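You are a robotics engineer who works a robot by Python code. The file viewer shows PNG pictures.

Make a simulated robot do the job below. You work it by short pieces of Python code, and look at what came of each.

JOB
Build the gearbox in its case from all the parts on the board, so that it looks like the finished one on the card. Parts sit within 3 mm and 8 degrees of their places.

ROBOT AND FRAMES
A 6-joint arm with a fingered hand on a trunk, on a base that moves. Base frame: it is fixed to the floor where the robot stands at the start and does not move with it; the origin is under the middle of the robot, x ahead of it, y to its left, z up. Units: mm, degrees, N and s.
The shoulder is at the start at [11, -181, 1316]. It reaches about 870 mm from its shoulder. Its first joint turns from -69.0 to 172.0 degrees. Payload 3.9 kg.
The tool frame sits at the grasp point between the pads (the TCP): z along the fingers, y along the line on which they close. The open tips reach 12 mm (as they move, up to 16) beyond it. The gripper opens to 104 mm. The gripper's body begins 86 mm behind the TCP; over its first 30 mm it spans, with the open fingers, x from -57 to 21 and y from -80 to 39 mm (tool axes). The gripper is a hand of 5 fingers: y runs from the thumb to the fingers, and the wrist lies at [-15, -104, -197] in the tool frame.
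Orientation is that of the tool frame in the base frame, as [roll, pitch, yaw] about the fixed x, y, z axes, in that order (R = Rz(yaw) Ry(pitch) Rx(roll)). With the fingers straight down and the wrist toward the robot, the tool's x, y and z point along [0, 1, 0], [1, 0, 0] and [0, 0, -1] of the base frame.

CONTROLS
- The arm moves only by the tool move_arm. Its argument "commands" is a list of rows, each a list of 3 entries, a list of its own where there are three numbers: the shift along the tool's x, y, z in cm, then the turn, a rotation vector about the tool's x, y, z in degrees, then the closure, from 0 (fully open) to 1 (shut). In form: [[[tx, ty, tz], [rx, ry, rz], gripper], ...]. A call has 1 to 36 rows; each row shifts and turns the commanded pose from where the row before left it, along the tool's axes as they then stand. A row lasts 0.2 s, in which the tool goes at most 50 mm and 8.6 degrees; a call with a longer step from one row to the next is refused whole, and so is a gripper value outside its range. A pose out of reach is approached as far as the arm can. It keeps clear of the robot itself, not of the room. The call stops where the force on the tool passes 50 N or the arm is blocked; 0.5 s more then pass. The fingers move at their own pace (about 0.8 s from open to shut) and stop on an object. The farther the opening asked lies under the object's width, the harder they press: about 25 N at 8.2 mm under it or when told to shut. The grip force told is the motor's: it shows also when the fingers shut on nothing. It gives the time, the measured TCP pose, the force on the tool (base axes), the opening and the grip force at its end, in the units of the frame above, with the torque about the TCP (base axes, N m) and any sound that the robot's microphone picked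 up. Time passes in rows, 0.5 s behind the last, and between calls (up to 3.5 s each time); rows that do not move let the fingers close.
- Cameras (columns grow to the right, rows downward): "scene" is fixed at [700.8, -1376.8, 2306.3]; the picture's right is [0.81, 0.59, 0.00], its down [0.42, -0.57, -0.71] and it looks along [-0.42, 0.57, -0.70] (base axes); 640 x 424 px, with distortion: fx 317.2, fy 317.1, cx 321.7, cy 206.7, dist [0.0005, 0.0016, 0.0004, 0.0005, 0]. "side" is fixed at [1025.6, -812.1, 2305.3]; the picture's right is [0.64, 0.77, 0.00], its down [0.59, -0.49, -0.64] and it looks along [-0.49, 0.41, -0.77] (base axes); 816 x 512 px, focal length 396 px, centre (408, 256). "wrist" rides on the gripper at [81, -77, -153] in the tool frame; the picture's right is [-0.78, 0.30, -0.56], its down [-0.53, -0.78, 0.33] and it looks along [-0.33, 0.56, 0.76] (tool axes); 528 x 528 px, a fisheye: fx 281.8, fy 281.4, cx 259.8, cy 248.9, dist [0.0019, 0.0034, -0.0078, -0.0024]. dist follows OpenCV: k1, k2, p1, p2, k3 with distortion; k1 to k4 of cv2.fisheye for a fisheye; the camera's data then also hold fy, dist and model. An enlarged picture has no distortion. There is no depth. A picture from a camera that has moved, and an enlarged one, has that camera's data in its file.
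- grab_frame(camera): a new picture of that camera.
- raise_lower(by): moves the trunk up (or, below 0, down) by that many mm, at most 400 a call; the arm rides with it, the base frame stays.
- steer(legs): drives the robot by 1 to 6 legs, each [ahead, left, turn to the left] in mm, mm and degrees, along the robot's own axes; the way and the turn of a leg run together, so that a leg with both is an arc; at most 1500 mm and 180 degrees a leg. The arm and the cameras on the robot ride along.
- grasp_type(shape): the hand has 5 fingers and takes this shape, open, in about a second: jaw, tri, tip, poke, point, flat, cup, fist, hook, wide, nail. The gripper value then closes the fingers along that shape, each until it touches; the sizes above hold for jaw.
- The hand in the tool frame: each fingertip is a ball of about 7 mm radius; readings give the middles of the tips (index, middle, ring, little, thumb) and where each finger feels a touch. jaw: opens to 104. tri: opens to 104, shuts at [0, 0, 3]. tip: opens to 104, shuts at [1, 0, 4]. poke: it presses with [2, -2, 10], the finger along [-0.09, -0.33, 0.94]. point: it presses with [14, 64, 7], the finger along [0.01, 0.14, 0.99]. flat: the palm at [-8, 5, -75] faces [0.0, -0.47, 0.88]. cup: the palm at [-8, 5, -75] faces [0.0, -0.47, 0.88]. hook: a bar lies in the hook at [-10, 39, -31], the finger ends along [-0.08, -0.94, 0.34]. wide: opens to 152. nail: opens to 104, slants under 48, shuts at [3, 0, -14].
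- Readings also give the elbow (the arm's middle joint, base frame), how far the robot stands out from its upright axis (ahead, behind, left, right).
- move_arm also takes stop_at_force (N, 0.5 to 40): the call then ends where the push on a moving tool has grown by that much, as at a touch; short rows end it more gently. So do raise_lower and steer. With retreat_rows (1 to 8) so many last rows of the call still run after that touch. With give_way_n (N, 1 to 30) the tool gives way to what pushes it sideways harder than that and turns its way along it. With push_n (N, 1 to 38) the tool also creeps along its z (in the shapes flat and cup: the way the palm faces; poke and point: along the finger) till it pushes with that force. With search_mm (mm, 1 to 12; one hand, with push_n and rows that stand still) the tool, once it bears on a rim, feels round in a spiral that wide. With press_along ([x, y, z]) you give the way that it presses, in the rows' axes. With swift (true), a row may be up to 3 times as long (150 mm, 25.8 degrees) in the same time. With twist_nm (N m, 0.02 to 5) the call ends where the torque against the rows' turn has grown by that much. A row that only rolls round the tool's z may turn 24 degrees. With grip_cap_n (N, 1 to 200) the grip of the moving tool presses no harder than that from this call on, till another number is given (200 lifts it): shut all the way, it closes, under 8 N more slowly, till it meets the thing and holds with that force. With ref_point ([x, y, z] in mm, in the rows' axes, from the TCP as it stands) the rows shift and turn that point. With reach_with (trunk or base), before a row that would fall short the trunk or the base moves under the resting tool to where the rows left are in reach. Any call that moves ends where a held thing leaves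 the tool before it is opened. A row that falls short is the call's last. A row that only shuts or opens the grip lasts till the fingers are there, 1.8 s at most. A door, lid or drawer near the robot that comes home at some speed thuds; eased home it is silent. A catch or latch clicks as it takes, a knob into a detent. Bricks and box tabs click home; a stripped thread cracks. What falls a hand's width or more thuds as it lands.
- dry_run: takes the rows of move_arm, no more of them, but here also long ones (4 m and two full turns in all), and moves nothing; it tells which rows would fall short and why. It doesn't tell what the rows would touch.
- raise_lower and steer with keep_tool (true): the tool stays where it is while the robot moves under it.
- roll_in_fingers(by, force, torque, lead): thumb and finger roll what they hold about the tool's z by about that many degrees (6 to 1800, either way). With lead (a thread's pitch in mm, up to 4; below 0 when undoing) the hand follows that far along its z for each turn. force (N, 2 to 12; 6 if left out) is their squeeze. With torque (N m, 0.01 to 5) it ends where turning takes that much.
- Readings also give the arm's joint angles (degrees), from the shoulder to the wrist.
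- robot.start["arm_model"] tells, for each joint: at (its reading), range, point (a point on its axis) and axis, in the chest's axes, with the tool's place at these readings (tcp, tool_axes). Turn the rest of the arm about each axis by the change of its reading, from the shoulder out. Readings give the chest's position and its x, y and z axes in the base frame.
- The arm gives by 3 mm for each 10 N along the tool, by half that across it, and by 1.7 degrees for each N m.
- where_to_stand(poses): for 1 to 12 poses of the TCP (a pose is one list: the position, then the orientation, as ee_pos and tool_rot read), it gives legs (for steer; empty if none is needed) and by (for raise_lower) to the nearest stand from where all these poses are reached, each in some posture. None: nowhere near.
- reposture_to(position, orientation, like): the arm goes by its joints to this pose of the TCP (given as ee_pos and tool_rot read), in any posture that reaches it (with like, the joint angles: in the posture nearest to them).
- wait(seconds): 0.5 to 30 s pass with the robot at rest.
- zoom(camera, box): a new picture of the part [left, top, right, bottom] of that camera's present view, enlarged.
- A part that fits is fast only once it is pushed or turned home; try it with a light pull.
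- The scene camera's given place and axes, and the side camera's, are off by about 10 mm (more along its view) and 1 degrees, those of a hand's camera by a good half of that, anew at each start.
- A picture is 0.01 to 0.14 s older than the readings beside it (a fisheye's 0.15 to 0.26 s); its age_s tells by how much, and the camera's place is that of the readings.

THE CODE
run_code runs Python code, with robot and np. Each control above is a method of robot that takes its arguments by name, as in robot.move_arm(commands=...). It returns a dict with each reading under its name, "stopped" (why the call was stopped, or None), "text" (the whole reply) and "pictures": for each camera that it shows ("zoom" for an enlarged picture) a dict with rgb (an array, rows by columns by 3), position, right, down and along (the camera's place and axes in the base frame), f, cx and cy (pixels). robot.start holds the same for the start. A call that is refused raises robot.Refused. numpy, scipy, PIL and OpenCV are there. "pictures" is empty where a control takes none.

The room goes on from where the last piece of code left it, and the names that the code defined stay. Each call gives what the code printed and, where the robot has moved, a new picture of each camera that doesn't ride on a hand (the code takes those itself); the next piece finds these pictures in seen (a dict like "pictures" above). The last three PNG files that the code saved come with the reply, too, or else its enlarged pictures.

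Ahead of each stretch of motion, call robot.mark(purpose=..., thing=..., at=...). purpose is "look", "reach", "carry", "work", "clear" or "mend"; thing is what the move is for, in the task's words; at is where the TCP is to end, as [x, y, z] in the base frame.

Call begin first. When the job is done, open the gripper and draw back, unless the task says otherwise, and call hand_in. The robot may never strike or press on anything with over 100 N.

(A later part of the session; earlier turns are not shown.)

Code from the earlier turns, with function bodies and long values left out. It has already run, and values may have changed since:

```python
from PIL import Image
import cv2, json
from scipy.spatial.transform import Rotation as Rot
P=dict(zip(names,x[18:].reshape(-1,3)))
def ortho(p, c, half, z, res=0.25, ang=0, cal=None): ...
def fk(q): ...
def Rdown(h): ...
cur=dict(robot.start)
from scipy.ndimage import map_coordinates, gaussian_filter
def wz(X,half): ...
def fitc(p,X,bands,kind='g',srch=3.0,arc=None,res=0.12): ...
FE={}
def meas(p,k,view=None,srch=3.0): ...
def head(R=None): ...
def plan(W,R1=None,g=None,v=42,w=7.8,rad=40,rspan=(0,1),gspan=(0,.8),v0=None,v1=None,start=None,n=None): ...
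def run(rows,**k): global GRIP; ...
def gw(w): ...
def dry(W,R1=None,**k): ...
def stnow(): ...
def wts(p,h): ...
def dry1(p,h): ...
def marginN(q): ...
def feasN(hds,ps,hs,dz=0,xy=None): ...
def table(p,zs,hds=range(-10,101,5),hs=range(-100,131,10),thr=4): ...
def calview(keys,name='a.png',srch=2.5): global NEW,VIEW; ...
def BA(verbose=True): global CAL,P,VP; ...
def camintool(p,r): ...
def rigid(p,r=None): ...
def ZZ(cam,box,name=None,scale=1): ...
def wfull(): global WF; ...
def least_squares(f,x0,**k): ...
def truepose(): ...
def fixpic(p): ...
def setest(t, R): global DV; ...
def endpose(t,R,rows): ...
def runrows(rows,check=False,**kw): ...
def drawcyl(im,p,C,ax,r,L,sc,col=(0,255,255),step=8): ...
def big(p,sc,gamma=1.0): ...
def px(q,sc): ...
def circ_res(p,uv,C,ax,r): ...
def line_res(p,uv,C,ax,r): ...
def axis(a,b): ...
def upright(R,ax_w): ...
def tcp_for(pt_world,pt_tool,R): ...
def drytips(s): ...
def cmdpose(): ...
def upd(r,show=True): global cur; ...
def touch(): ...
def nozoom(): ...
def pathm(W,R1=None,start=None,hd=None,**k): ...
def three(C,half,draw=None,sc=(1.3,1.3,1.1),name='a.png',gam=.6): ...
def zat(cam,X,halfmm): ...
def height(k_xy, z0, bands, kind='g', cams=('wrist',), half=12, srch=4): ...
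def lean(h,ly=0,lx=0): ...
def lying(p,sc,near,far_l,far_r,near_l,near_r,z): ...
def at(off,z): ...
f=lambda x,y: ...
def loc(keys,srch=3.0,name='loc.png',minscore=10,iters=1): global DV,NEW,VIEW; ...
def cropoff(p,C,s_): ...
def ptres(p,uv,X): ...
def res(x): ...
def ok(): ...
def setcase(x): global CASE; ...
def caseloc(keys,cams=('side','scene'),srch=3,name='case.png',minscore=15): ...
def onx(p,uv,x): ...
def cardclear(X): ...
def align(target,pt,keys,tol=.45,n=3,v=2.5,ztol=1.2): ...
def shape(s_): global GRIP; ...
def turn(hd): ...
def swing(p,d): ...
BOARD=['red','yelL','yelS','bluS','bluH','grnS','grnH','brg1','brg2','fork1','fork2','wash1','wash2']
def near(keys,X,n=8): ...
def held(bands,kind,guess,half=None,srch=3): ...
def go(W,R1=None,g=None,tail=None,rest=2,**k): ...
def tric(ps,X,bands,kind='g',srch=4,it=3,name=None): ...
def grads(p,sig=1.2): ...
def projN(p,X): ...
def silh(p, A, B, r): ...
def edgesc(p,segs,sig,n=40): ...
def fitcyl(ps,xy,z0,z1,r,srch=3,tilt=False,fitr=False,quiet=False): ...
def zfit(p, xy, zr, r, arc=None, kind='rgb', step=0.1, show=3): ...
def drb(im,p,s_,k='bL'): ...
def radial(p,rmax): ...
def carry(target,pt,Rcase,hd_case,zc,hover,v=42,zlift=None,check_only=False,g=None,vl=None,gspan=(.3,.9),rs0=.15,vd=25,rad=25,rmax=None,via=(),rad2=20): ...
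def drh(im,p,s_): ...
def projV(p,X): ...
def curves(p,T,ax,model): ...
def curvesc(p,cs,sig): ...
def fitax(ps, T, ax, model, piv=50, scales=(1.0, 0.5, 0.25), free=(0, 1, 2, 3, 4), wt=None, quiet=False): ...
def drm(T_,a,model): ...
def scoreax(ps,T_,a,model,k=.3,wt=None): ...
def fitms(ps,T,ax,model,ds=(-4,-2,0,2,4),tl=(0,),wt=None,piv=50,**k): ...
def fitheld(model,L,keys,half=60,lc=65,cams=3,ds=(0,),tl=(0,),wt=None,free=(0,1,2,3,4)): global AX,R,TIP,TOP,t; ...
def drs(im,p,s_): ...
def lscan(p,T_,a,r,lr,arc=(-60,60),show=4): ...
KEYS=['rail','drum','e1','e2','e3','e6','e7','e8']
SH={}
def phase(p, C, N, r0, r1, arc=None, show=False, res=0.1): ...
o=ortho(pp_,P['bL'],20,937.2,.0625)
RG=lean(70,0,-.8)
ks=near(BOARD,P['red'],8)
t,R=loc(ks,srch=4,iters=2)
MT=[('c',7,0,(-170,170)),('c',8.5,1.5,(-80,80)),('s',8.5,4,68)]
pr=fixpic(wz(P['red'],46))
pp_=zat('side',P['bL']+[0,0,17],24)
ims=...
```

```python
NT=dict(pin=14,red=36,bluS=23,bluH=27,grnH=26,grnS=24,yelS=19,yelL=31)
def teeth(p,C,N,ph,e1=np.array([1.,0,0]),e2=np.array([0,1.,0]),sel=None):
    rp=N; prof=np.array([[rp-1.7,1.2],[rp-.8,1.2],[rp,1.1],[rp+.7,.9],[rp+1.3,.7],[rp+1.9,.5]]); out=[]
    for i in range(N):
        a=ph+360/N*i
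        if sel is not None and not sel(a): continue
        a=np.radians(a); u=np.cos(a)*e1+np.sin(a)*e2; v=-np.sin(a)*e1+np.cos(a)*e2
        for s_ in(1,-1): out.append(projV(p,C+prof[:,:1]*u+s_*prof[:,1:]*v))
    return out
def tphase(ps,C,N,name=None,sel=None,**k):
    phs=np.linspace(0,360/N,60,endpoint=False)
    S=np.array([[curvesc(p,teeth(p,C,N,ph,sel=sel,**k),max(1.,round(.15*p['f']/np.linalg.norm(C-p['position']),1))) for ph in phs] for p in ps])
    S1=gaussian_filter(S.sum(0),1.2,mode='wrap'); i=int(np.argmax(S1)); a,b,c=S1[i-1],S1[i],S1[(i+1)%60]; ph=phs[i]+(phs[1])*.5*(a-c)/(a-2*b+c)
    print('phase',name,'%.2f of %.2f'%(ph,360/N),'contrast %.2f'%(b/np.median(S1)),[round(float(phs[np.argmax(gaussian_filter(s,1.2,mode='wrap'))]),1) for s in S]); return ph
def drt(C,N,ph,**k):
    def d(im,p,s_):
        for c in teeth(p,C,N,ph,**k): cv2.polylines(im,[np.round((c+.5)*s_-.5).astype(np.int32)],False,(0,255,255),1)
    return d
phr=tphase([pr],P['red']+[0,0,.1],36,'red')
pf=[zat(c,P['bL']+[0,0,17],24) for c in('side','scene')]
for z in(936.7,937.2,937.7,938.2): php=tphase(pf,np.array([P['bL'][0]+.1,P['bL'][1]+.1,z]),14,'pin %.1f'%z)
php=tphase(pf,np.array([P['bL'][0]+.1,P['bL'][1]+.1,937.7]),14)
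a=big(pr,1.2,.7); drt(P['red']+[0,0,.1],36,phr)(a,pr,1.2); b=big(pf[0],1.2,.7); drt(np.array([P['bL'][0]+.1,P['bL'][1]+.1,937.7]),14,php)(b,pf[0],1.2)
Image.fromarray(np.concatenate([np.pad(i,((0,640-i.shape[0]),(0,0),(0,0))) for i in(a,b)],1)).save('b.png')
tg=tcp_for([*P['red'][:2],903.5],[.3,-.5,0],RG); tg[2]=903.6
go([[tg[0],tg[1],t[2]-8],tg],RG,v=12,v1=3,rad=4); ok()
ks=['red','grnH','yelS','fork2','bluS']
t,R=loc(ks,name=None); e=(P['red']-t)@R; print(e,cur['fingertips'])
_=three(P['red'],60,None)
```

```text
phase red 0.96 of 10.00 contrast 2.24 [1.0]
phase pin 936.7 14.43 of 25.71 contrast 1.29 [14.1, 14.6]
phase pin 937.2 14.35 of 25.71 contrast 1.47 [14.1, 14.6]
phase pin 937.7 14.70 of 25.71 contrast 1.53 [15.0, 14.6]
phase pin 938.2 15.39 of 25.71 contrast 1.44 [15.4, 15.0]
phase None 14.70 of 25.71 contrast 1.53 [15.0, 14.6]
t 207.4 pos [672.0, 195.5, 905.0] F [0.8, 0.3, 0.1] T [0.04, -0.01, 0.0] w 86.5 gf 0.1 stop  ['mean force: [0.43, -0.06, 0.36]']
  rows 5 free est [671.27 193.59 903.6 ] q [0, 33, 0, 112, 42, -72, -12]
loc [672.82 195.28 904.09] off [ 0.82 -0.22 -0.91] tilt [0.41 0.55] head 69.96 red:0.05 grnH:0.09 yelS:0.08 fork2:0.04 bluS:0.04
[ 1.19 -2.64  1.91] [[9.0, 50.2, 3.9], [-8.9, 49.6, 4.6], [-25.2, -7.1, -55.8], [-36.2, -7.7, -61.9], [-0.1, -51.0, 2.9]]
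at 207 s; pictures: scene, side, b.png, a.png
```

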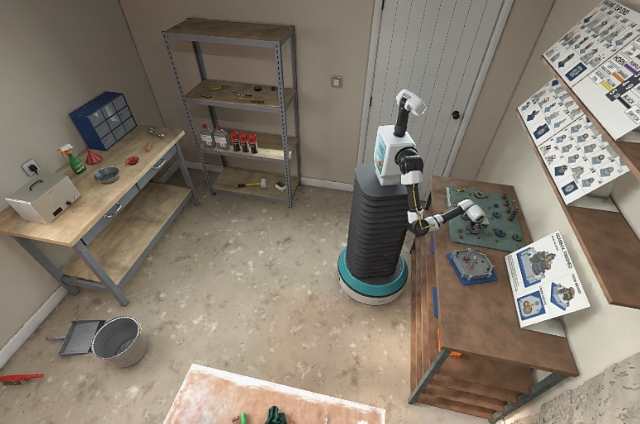

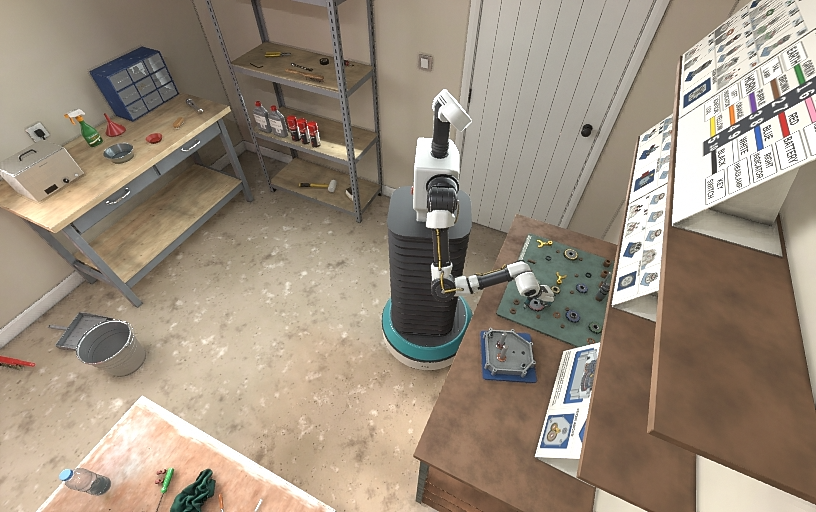

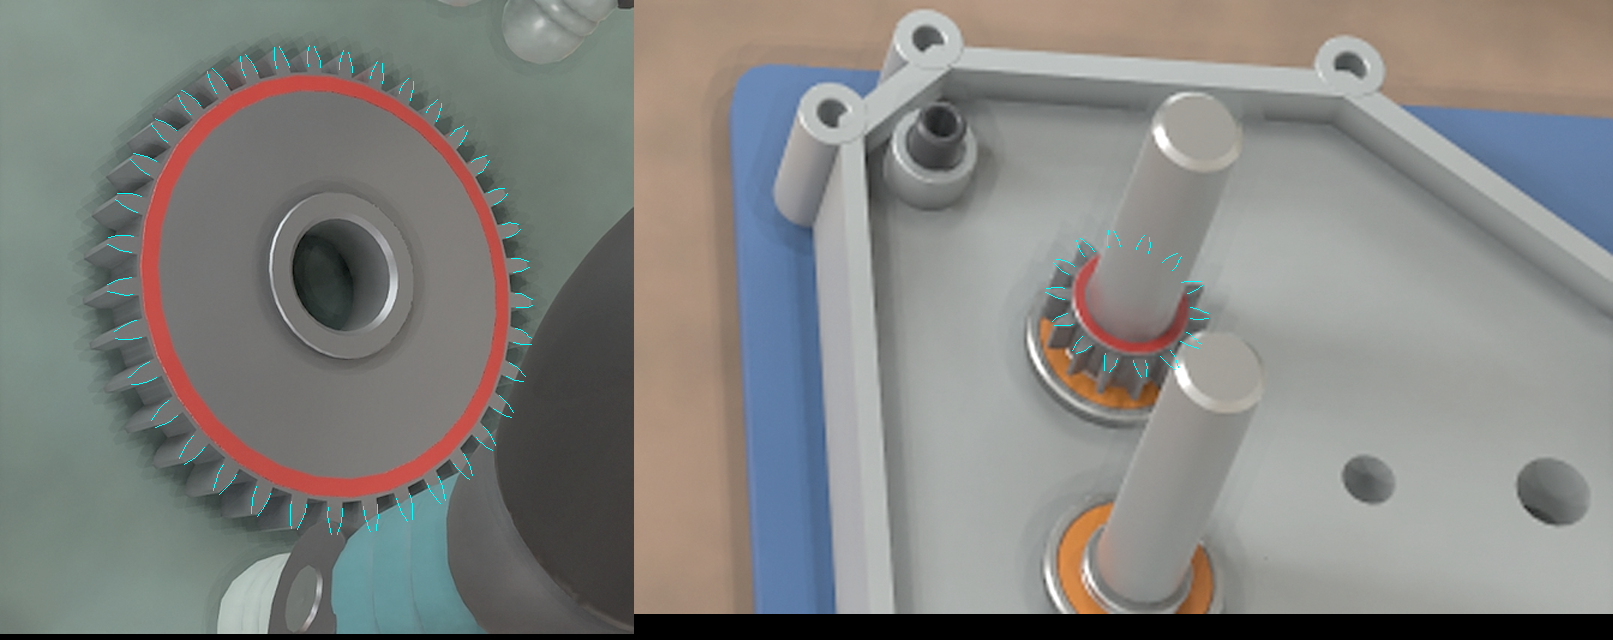

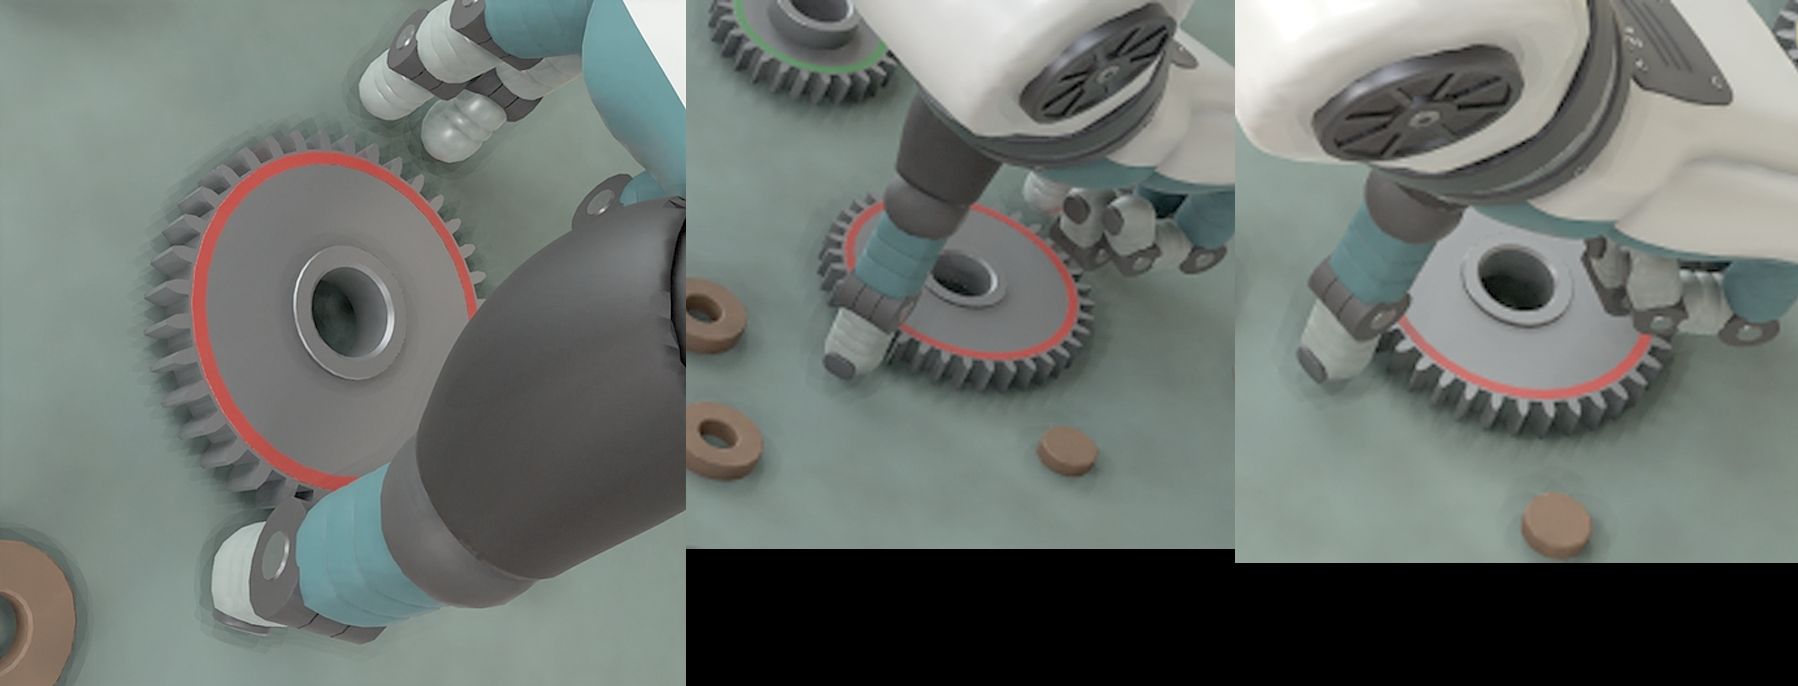

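```python
PH=dict(pin=php)
tg=tcp_for([*P['red'][:2],903.5],[.3,-.5,0],R); tg[2]=903.4
d=R.T@(tg-t)/10
runrows([[(d*.6).tolist(),[0,0,0],gw(83)],[(d*.4).tolist(),[0,0,0],gw(80)],[[0,0,0],[0,0,0],gw(80)],[[0,0,0],[0,0,0],1.0],[[0,0,0],[0,0,0],1.0]],grip_cap_n=14); ok(); print(cur['fingertips'])
t,R=loc(['grnH','yelS','fork2','bluS'],name=None)
h0=(P['red']-t)@R
HG,p=held(*FE['red'],h0); AX=R.T@np.array([0,0,-1.]); print(h0,HG,AX)
_=three(P['red'],60,None)
```

```text
t 209.0 pos [670.2, 192.3, 902.7] F [-0.9, -0.4, -0.3] T [0.0, 0.04, -0.04] w 73.4 gf 14.3 stop  ['mean force: [0.15, 0.26, -0.32]', 'touch: [[8.2, 34.8, 4.0], [-6.6, 35.5, 4.4], -, -, [-1.5, -39.4, 4.5]]']
  rows 5 free est [671.27 193.59 903.4 ] head 70.0 q [0, 33, 0, 112, 42, -71, -12]
[[9.2, 39.5, 3.7], [-9.4, 40.0, 4.5], [-25.0, -6.8, -57.0], [-36.8, -8.1, -62.6], [0.5, -44.5, 3.4]]
loc [670.95 194.05 903.59] off [0.75 1.75 0.89] tilt [0.44 0.51] head 69.99 grnH:0.04 yelS:0.09 fork2:0.02 bluS:0.05
held [-0.38 -2.48  1.41] r 30.25 s 102
[-0.15 -0.84  1.43] [-0.38 -2.48  1.41] [ 0.   -0.01  1.  ]
at 209 s; pictures: scene, side, a.png
```

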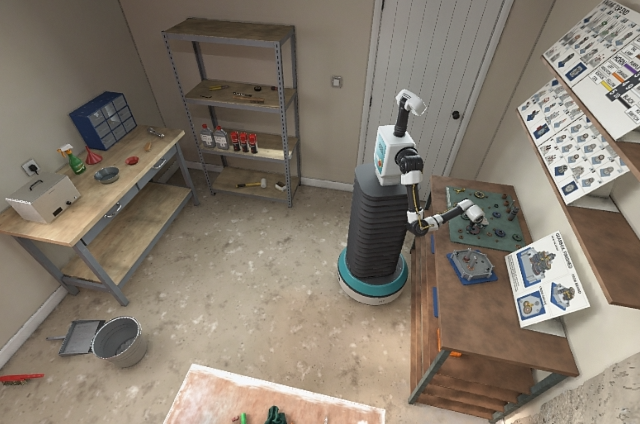

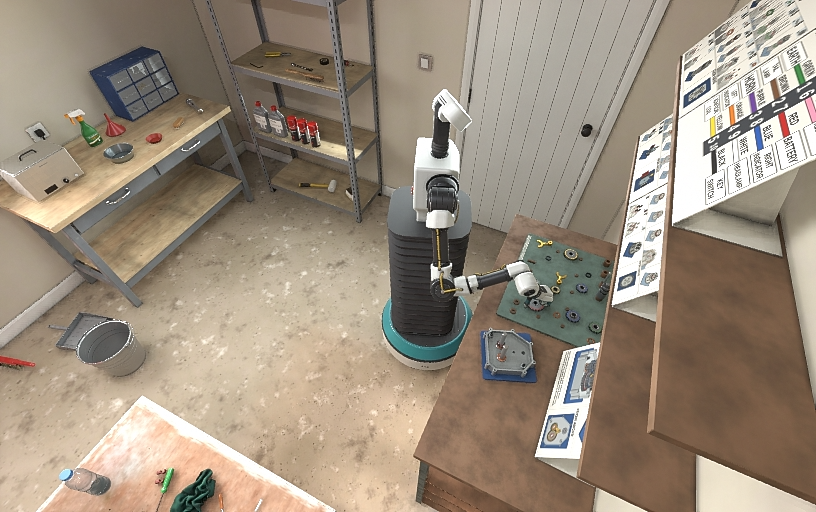

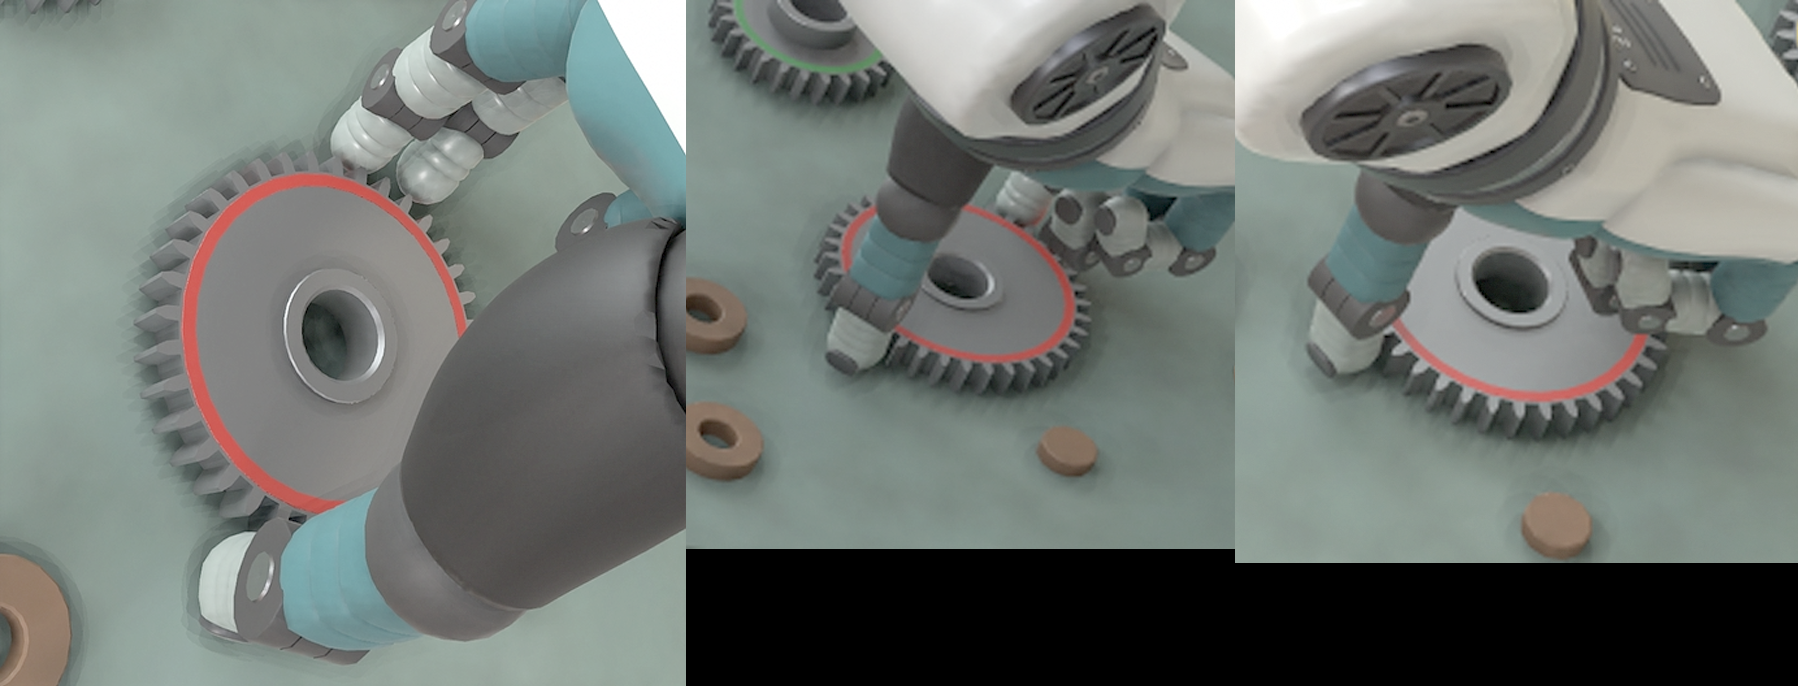

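```python
BOARD.remove('red')
def gmodel(k):
    rp=NT[k]; m=[('c',rp-5.85,0,(-90,90)),('c',rp-5.85,0,(90,270)),('c',rp-3.15,0,(-90,90)),('c',rp-3.15,0,(90,270))]
    return m
def gearfit(k,keys,cams=3,name='a.png',half=None,tl=(0,),free=(0,1,2,3,4),relocate=True):
    global HG,AX,PT,t,R
    t,R=loc(keys,name=None) if relocate else truepose(); C=t+R@HG; half=half or NT[k]+14
    ps=[fixpic(wz(C,half)),zat('scene',C,half),zat('side',C,half)][:cams]; M=gmodel(k)
    Y,rb,s_,vis=fitc(ps[0],C,*FE[k],srch=3)
    T1,a1=fitms(ps,Y,R@AX,M,ds=(0,),tl=tl,scales=(.5,.25),piv=0,free=free)
    e1=np.array([1.,0,0])-a1*a1[0]; e1/=np.linalg.norm(e1); e2=np.cross(-a1,e1)
    ph=tphase(ps[:1],T1-a1*.1,NT[k],k,e1=e1,e2=e2)
    HG=(T1-t)@R; AX=R.T@a1; PT=ph-head(R); print('HG',HG,'PT %.2f'%PT)
    def d(im,p,s_):
        drm(T1,a1,M)(im,p,s_)
        if p['cam']=='wrist': drt(T1-a1*.1,NT[k],ph,e1=e1,e2=e2)(im,p,s_)
    if name: three(C,half+8,d,name=name)
    return T1,a1,ph
def meshhead(k,mate,side,h0):
    # hand heading near h0 at which the held gear's teeth fall into the mate's gaps
    a,b=(P['bL'],P['bR']) if side=='R' else (P['bR'],P['bL']); psi=np.degrees(np.arctan2(*(b-a)[1::-1])); pit=360/NT[k]
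    want=psi+180+(180-NT[mate]*(PH[mate]-psi))/NT[k]; h=want-PT
    return h+pit*np.round((h0-h)/pit)
RC=lean(47.5,0,-.8)
robot.mark(purpose='carry',thing='red gear',at=[748,-111,944])
d=cur['robot x, y, heading'][2]-21; Rz=Rot.from_euler('z',d,degrees=True).as_matrix()
th=tcp_for(P['bR']+[0,0,150],HG,RC); up=swing([th[0],th[1],1036],d); tc=cmdpose()[0]
W=[[tc[0],tc[1],950],up]
print(up,pathm(W,Rz@RC,rspan=(.3,1)))
go(W,Rz@RC,rspan=(.3,1),v=30,v0=3,rad=25,far=True,rest=3); ok()
T1,a1,ph=gearfit('red',['grnH','yelS','fork2','bluS','bluH','wash1','yelL'])
print(meshhead('red','pin','R',47))
```

```text
[ 782.36  164.1  1036.  ] [30, 28, 26, 23, 21, 21, 21]
t 210.1 pos [672.5, 192.6, 931.1] F [-0.1, 0.4, 0.2] T [-0.02, 0.01, -0.02] w 25.3 gf 0.0 stop stopped in row 4: the held thing left the tool; the commanded pose is  []
  rows 11 NOT free est [672.5 192.6 931.1] q [1, 36, 0, 116, 45, -73, -8]
Traceback (most recent call last):
  File "code133", line 30, in <module>
    go(W,Rz@RC,rspan=(.3,1),v=30,v0=3,rad=25,far=True,rest=3); ok()
                                                               ~~^^
  File "code70", line 3, in ok
    if cur['stopped']: raise RuntimeError('stopped: '+cur['stopped'])
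                       ^^^^^^^^^^^^^^^^^^^^^^^^^^^^^^^^^^^^^^^^^^^^^^
RuntimeError: stopped: stopped in row 4: the held thing left the tool; the commanded pose is now the measured one
at 210 s; pictures: scene, side
```

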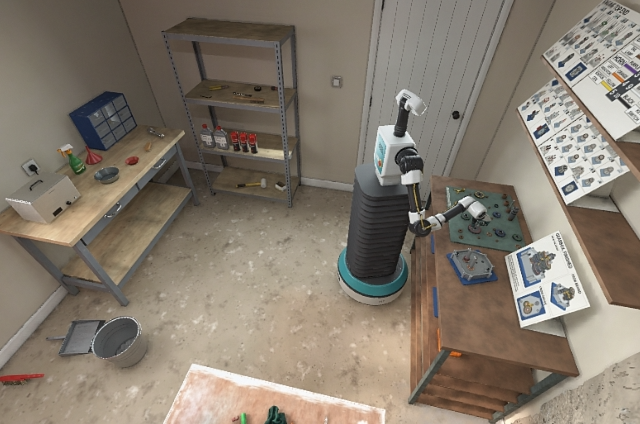

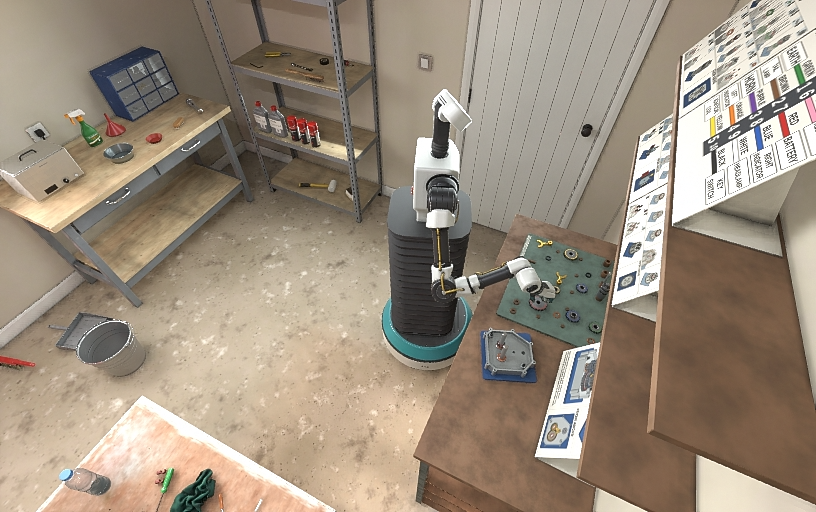

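```python
print(cur['text'])
t,R=loc(['grnH','yelS','fork2','bluS'],name=None)
_=three(P['red']+[0,0,10],65,None)
for c in('scene','side'):
    o=meas(zat(c,P['red'],50),'red',srch=8); print(c,o['Y'],o['r'],o['s'])
o=meas(fixpic(wz(P['red'],50)),'red',srch=8); print(o['Y'],o['r'],o['s'])
```

```text
time_s: 210.1
ee_pos: [672.5, 192.6, 931.1]
tool_rot: [179.4, 0.2, 160.0]
wrist_force: [-0.1, 0.4, 0.2]
torque: [-0.02, 0.01, -0.02]
gripper_width: 25.3
grasp_force: 0.0
shape: tri
fingertips: [[9.4, 20.0, 4.6], [-9.0, 21.0, 3.6], [-24.8, -7.0, -56.6], [-35.7, -8.0, -61.8], [0.1, -21.0, 3.0]]
joint angles: [0.7, 36.5, 0.0, 115.5, 44.6, -73.4, -8.5]
elbow: [433.3, -126.4, 1049.6]
joints allow a turn about the tool's z of: [130.0, -70.0]
trunk travel left (down, up): [-417.0, 40.0]
robot x, y, heading: [132.2, 104.9, 45.5]
stands out: [499.0, 324.0, 284.0, 455.0]
chest position: [117.7, 80.9, 1315.2]
chest axes: [[0.6995, 0.7146, -0.0052], [-0.7146, 0.6995, 0.0029], [0.0058, 0.0017, 1.0]]
stopped in row 4: the held thing left the tool; the commanded pose is now the measured one
loc [672.77 192.73 931.03] off [ 0.27  0.13 -0.07] tilt [0.44 0.54] head 69.98 grnH:0.06 yelS:0.08 fork2:0.05 bluS:0.07
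scene [676.05 202.76 902.15] 30.09999999999999 98.28288510035001
side [676.1  202.59 902.15] 30.09999999999999 62.660465613736385
[676.11 202.76 902.15] 30.09999999999999 75.97827716052751
at 211 s; pictures: a.png
```

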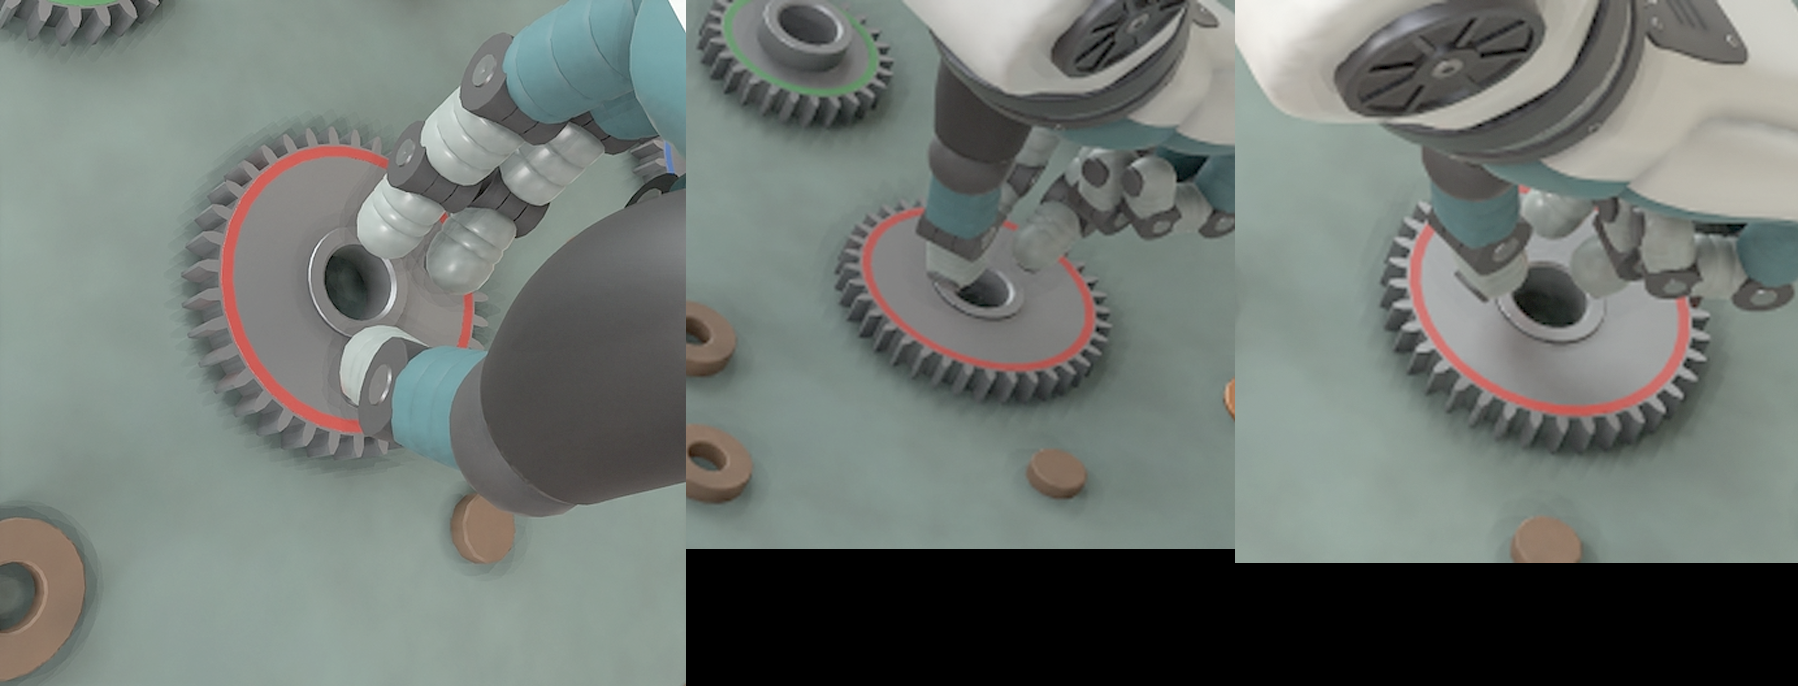

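```python
P['red']=np.array([676.1,202.7,902.15])
RG=lean(70,0,0.2)
tg=tcp_for([*P['red'][:2],902],[-.2,-2,0],RG); tg[2]=903.3
robot.mark(purpose='mend',thing='red gear',at=np.round(tg,1).tolist())
go([[tg[0],tg[1],926],tg],RG,g=gw(86),gspan=(0,.3),rspan=(0,.4),v=4.5,v0=3,v1=3,rad=3); ok()
ks=['red','grnH','yelS','fork2','bluS']
t,R=loc(ks,name=None); e=(P['red']-t)@R; print(e,cur['fingertips'])
_=three(P['red'],60,None)
```

```text
t 212.8 pos [675.4, 204.7, 903.0] F [0.2, 0.0, 0.6] T [0.0, -0.01, 0.02] w 86.8 gf 0.1 stop  ['mean force: [0.28, -0.28, 0.56]']
  rows 10 free est [676.6  204.65 903.3 ] q [3, 30, 0, 110, 41, -74, -14]
loc [675.83 204.45 903.15] off [ 0.43 -0.25  0.15] tilt [ 0.1  -0.15] head 70.05 red:0.03 grnH:0.03 yelS:0.10 fork2:0.05 bluS:0.07
[-0.85 -1.55  1.  ] [[8.8, 49.7, 4.1], [-8.7, 49.1, 4.1], [-24.8, -7.0, -56.6], [-35.7, -8.0, -61.8], [0.9, -51.1, 2.8]]
at 213 s; pictures: scene, side, a.png
```

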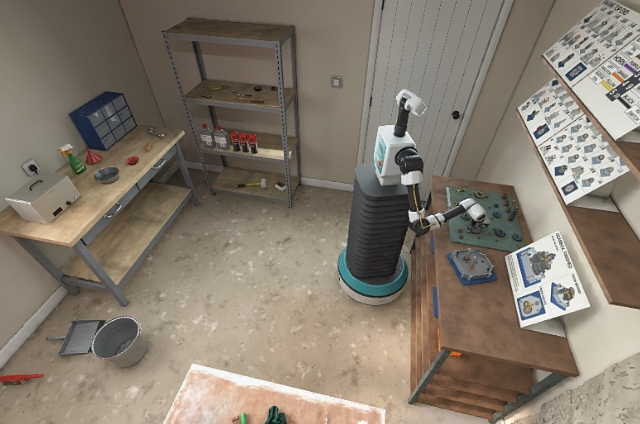

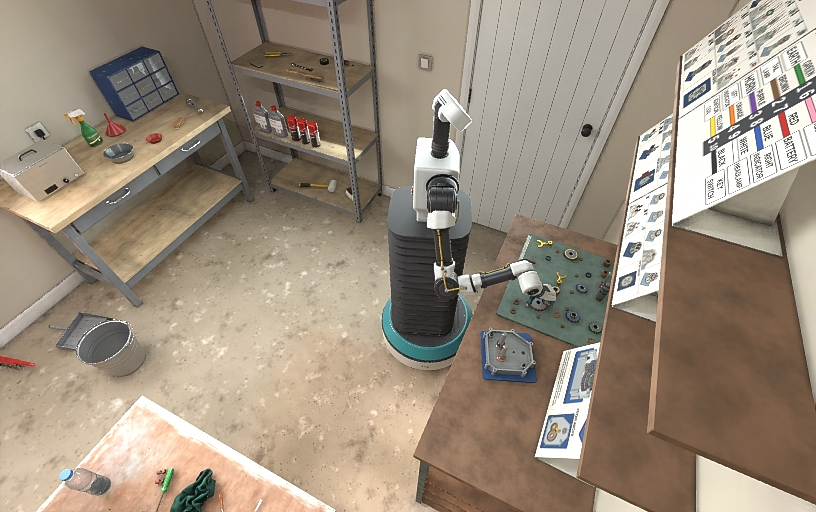

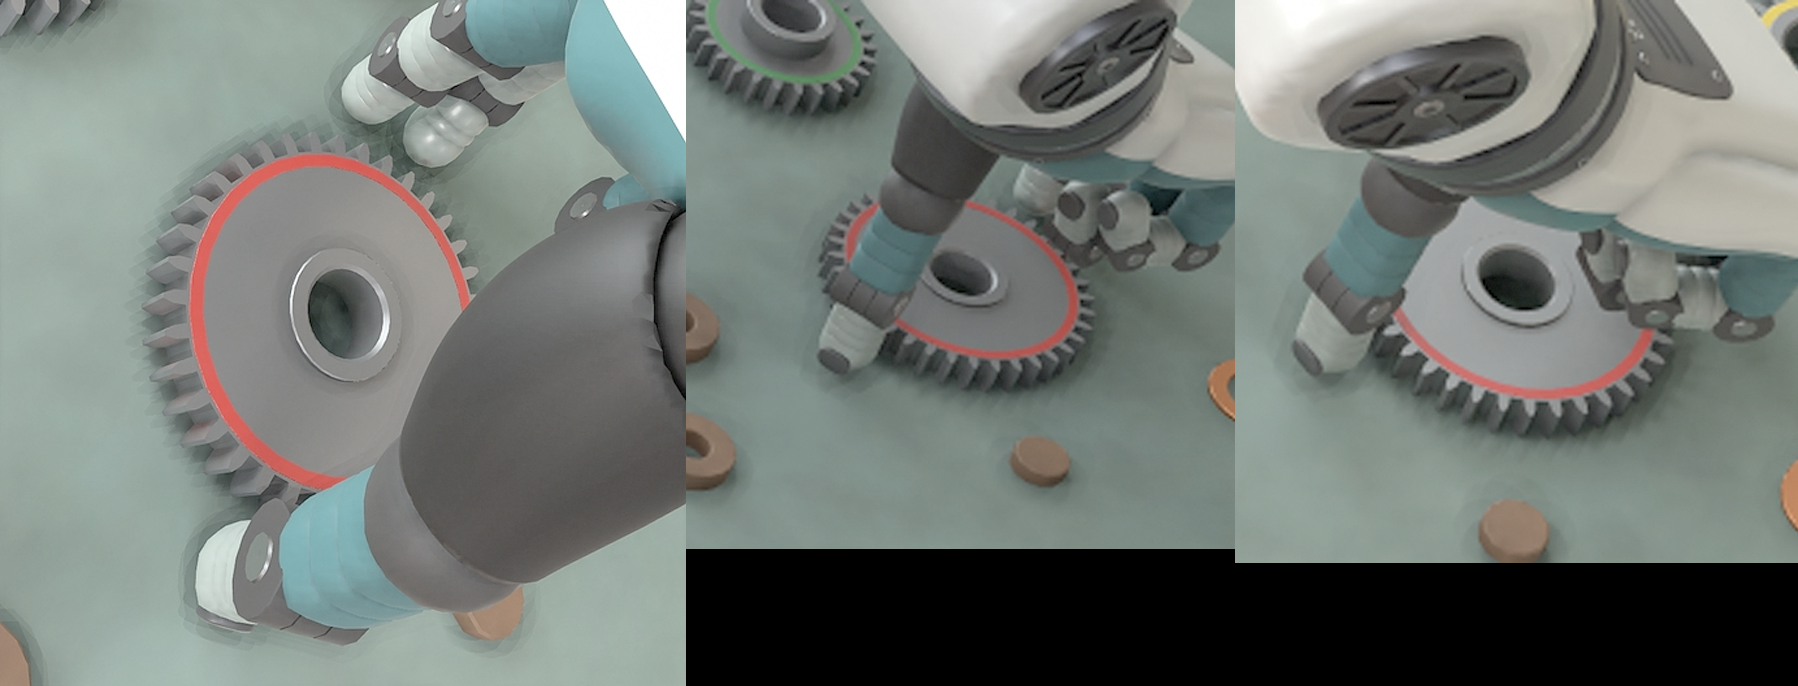

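```python
Z0=[[0,0,0],[0,0,0]]
runrows([[[0,0,.05],[0,0,0],gw(84)],[[0,0,.05],[0,0,0],gw(82)]]+[Z0+[gw(82)]]*3,push_n=4); ok(); print(cur['fingertips'])
t,R=loc(ks,name=None)
runrows([Z0+[1.0],Z0+[1.0]],grip_cap_n=22,push_n=3); ok(); print(cur['fingertips'])
t,R=loc(ks[1:],name=None)
HG,p=held(*FE['red'],(P['red']-t)@R); AX=R.T@np.array([0,0,-1.]); print(HG)
_=three(P['red'],60,None)
```

```text
t 214.3 pos [674.8, 206.1, 901.0] F [-0.4, -0.3, 2.0] T [0.03, -0.02, -0.01] w 72.7 gf 0.4 stop  ['mean force: [-0.36, -1.2, 4.62]', 'touch: [-, [-9.1, 42.5, 8.4], -, -, [1.1, -39.7, 5.9]]']
  rows 5 NOT free est [675.23 205.85 901.15] head 70.1 q [3, 30, 0, 110, 40, -74, -14]
[[9.6, 45.1, 3.5], [-8.1, 42.7, 2.5], [-24.7, -5.8, -62.3], [-36.6, -6.4, -68.2], [-0.3, -43.0, 4.0]]
loc [675.7  204.71 900.75] off [ 0.9  -1.39 -0.25] tilt [0.17 0.22] head 69.99 red:2.17 grnH:0.04 yelS:0.14 fork2:0.05 bluS:0.03
t 215.4 pos [676.4, 204.3, 901.7] F [-0.6, -0.5, 3.5] T [0.04, -0.04, 0.04] w 66.1 gf 22.1 stop  ['mean force: [-0.23, -0.46, 3.82]', 'touch: [[8.0, 37.2, 4.9], [-9.2, 37.9, 5.6], -, -, [0.0, -37.2, 4.3]]']
  rows 2 NOT free est [677.3  202.91 901.45] head 70.0 q [3, 30, 0, 110, 40, -74, -14]
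[[9.2, 40.8, 3.2], [-8.8, 41.0, 4.5], [-24.9, -5.0, -63.2], [-35.7, -5.7, -68.8], [0.7, -41.3, 3.3]]
loc [676.05 205.03 901.33] off [-0.35  0.73 -0.37] tilt [0.18 0.16] head 70.07 grnH:0.02 yelS:0.11 fork2:0.08 bluS:0.10
held [-0.49  0.43 -0.82] r 30.10 s 97
[-0.49  0.43 -0.82]
at 215 s; pictures: scene, side, a.png
```

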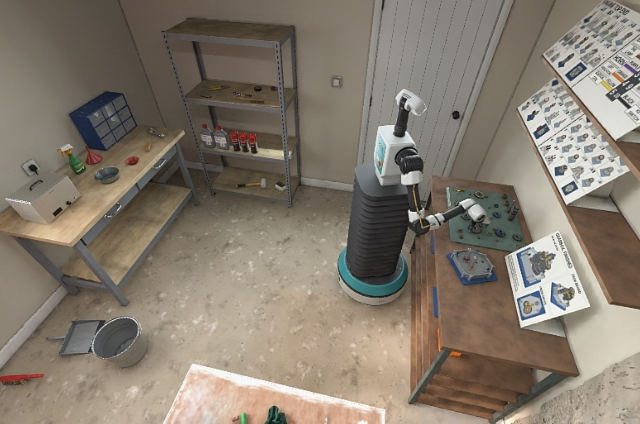

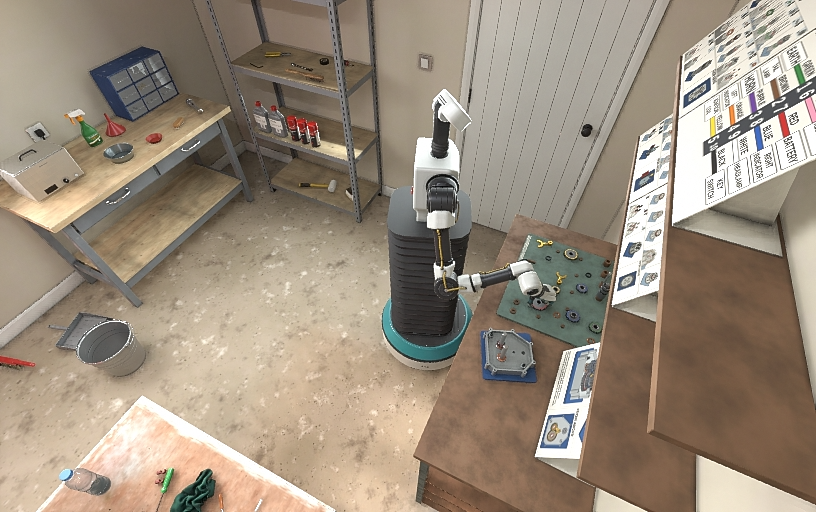

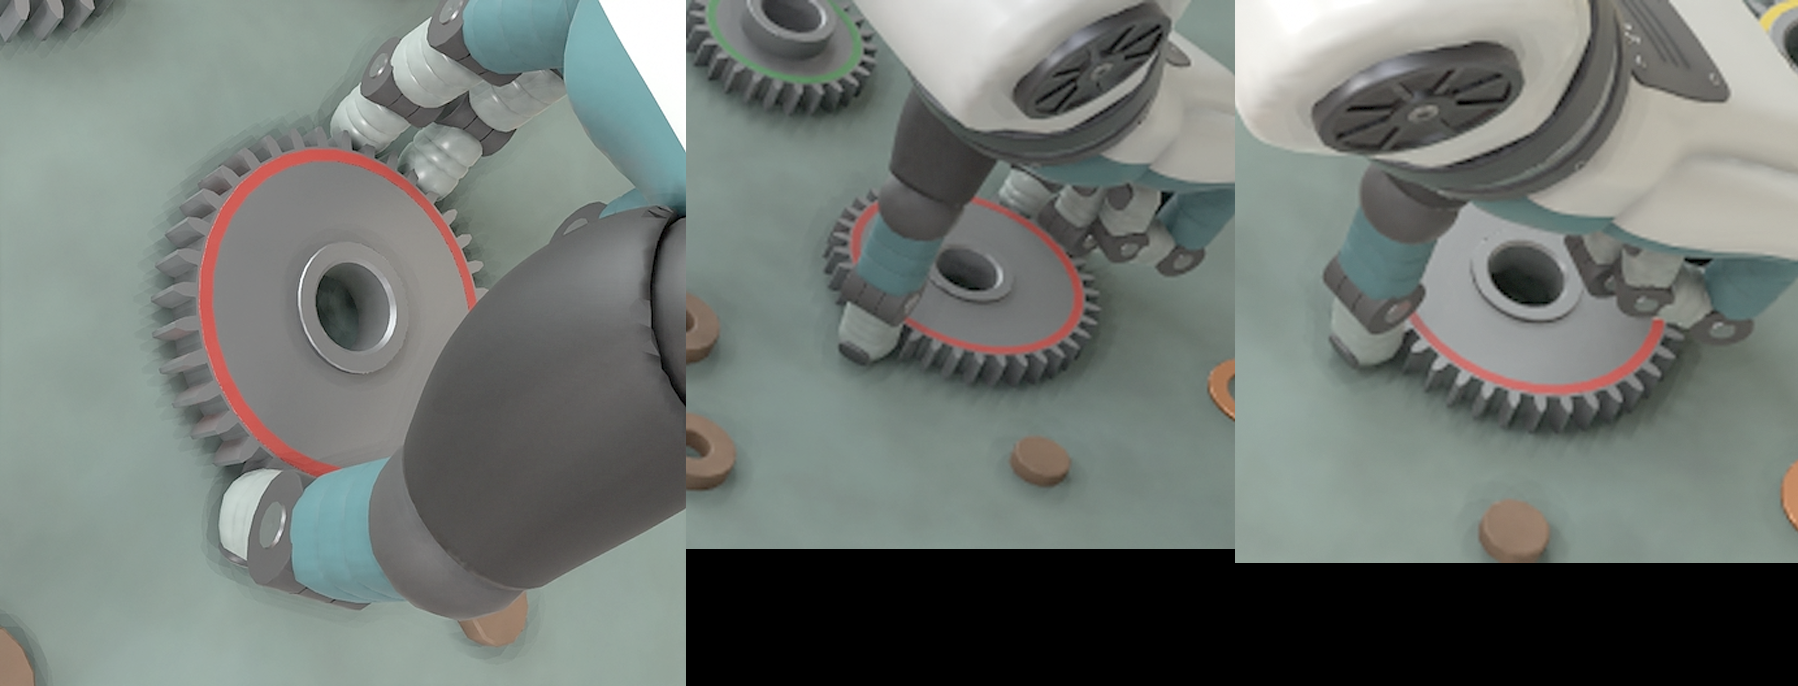

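```python
robot.mark(purpose='carry',thing='red gear',at=[748,-111,944])
t,R=truepose()
go([t+[0,0,9]],v=2.5,v0=1.5,check=False,rest=3); print(cur['text']); ok()
T1,a1,ph=gearfit('red',ks[1:])
```

```text
t 217.8 pos [673.4, 203.6, 908.3] F [-0.2, -0.1, -3.7] T [-0.02, 0.0, -0.02] w 66.0 gf 22.1 stop  ['mean force: [0.22, -0.01, -3.12]', 'touch: [[8.8, 37.2, 3.6], [-8.0, 37.9, 4.4], -, -, [-0.4, -36.8, 3.1]]']
  rows 7 NOT free est [673.4 203.6 908.3] q [3, 31, 0, 111, 41, -75, -13]
time_s: 217.8
ee_pos: [673.4, 203.6, 908.3]
tool_rot: [-180.0, 0.1, 160.1]
wrist_force: [-0.2, -0.1, -3.7]
mean force: [0.22, -0.01, -3.12]
torque: [-0.02, 0.0, -0.02]
gripper_width: 66.0
grasp_force: 22.1
shape: tri
fingertips: [[9.2, 40.8, 3.2], [-8.8, 41.0, 4.5], [-24.7, -5.3, -65.0], [-37.6, -6.1, -69.5], [0.7, -41.3, 3.3]]
touch: [[8.8, 37.2, 3.6], [-8.0, 37.9, 4.4], -, -, [-0.4, -36.8, 3.1]]
joint angles: [3.0, 30.8, 0.0, 111.1, 41.0, -74.7, -12.9]
elbow: [425.2, -101.7, 1032.6]
joints allow a turn about the tool's z of: [130.0, -70.0]
trunk travel left (down, up): [-417.0, 40.0]
robot x, y, heading: [132.2, 104.9, 45.5]
stands out: [521.0, 324.0, 284.0, 424.0]
chest position: [118.4, 80.9, 1315.2]
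chest axes: [[0.6995, 0.7146, -0.0056], [-0.7146, 0.6995, 0.0033], [0.0063, 0.0017, 1.0]]
loc [676.16 204.68 908.43] off [2.76 1.08 0.13] tilt [ 0.14 -0.03] head 70.03 grnH:0.04 yelS:0.06 fork2:0.03 bluS:0.05
  top [676.65 204.62 908.85] tilt [-1.54  0.03] [np.float64(12.7), np.float64(10.7), np.float64(7.5)]
phase red 3.35 of 10.00 contrast 1.72 [3.3]
HG [-0.48  0.11 -0.42] PT -66.67
at 218 s; pictures: scene, side, a.png
```

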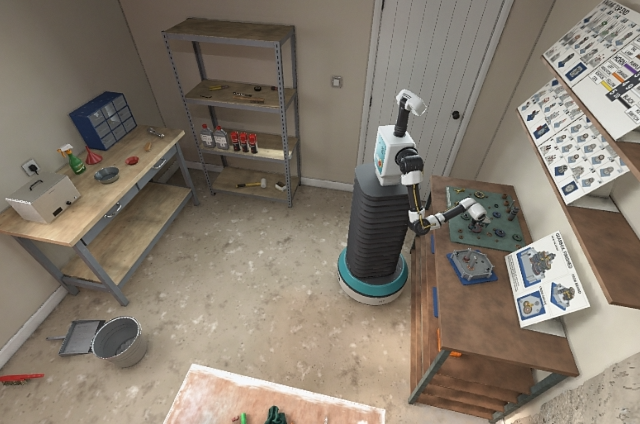

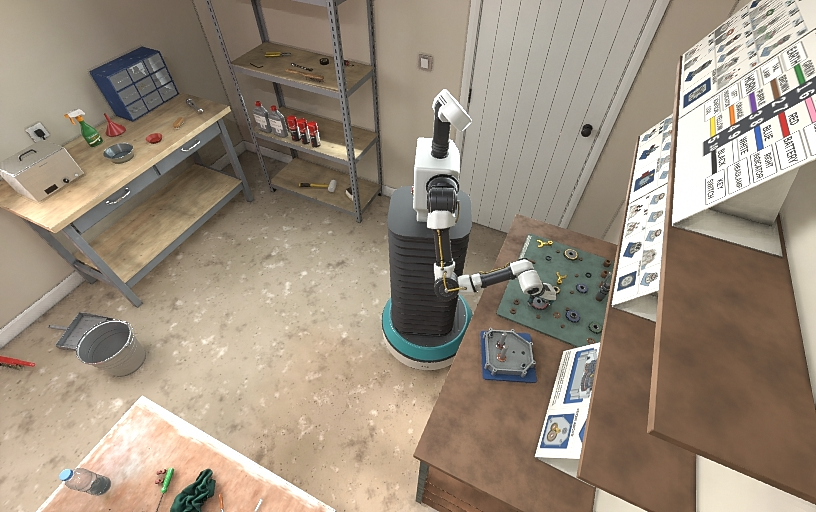

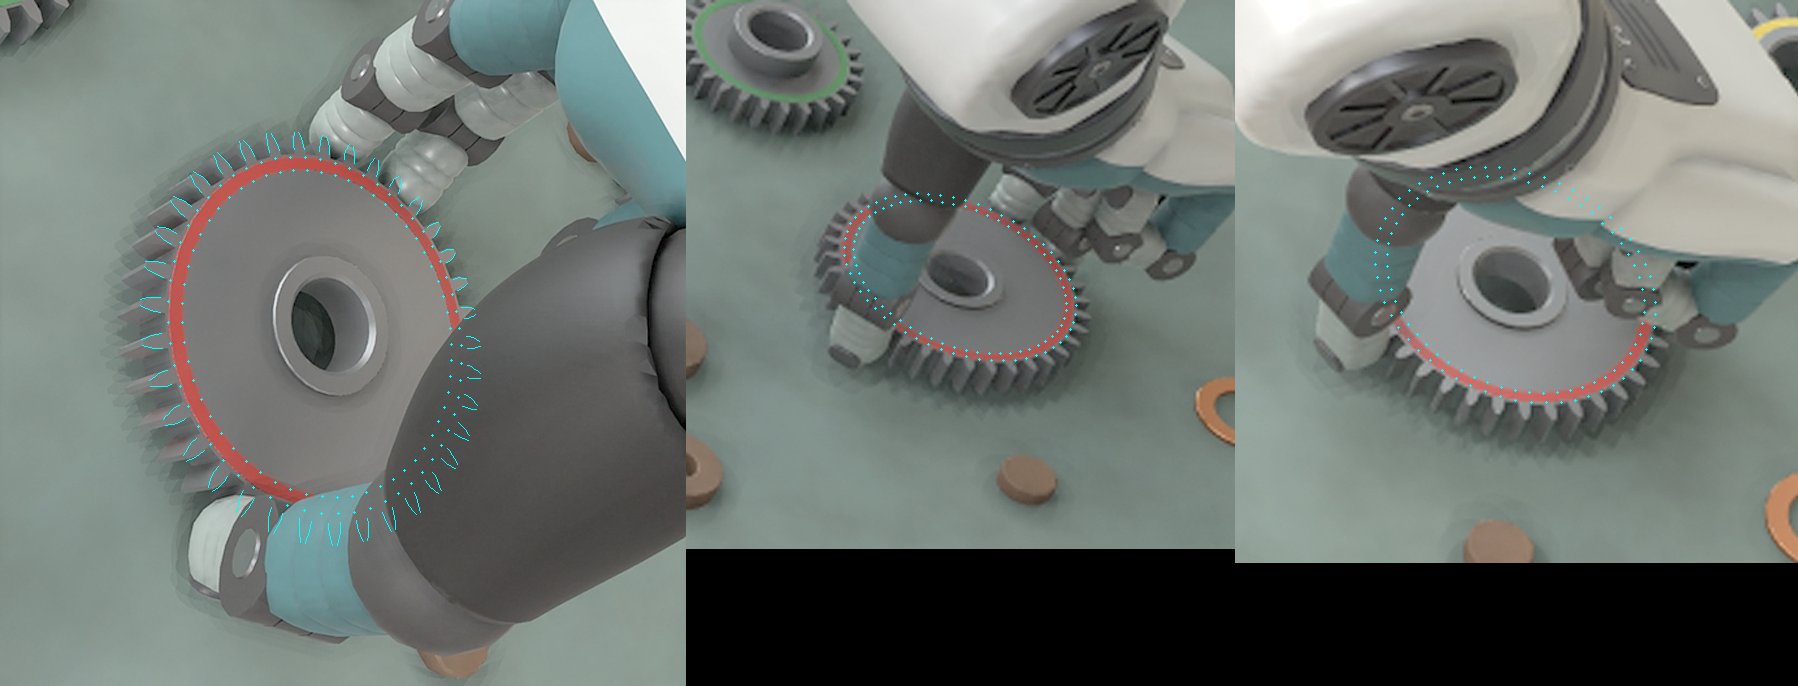

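```python
def levelR(h):
    # tool orientation with heading h in which the held part's axis AX is vertical
    R_=upright(Rdown(h),Rdown(h)@AX); return Rot.from_euler('z',h-head(R_),degrees=True).as_matrix()@R_
SH={k:np.array([*P[k][:2],1008.7]) for k in('bL','bR')}
hm=meshhead('red','pin','R',47); print(hm)
RC=levelR(hm); GB=HG+11.8*AX
carry(SH['bR'],GB,RC,21,1036,4,zlift=950,v=28,vl=5,rs0=.3,vd=8)
KEYS=['rail','drum','e1','e2','e3','e8','e7']
loc(KEYS,srch=4,iters=2)
T1,a1,ph=gearfit('red',KEYS); print(T1+a1*11.8-SH['bR'])
```

```text
45.18166717243949
  up [ 781.48  161.7  1036.  ] head 70 margins [32, 30, 29, 25, 22, 21, 21] [21]
t 219.3 pos [723.6, 184.4, 993.0] F [-1.0, -0.4, 0.3] T [0.0, -0.02, 0.02] w 17.9 gf 0.0 stop stopped in row 6: the held thing left the tool; the commanded pose is  []
  rows 8 NOT free est [723.6 184.4 993. ] q [10, 45, 0, 111, 54, -77, -8]
Traceback (most recent call last):
  File "code138", line 7, in <module>
    carry(SH['bR'],GB,RC,21,1036,4,zlift=950,v=28,vl=5,rs0=.3,vd=8)
    ~~~~~^^^^^^^^^^^^^^^^^^^^^^^^^^^^^^^^^^^^^^^^^^^^^^^^^^^^^^^^^^
  File "code112", line 11, in carry
    go(W,Rz@Rcase,g,rspan=(rs0,1),gspan=gspan,v=v,v0=vl or 6,rad=rad,far=True,rest=0); ok()
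                                                                                       ~~^^
  File "code70", line 3, in ok
    if cur['stopped']: raise RuntimeError('stopped: '+cur['stopped'])
                       ^^^^^^^^^^^^^^^^^^^^^^^^^^^^^^^^^^^^^^^^^^^^^^
RuntimeError: stopped: stopped in row 6: the held thing left the tool; the commanded pose is now the measured one
at 219 s; pictures: scene, side
```

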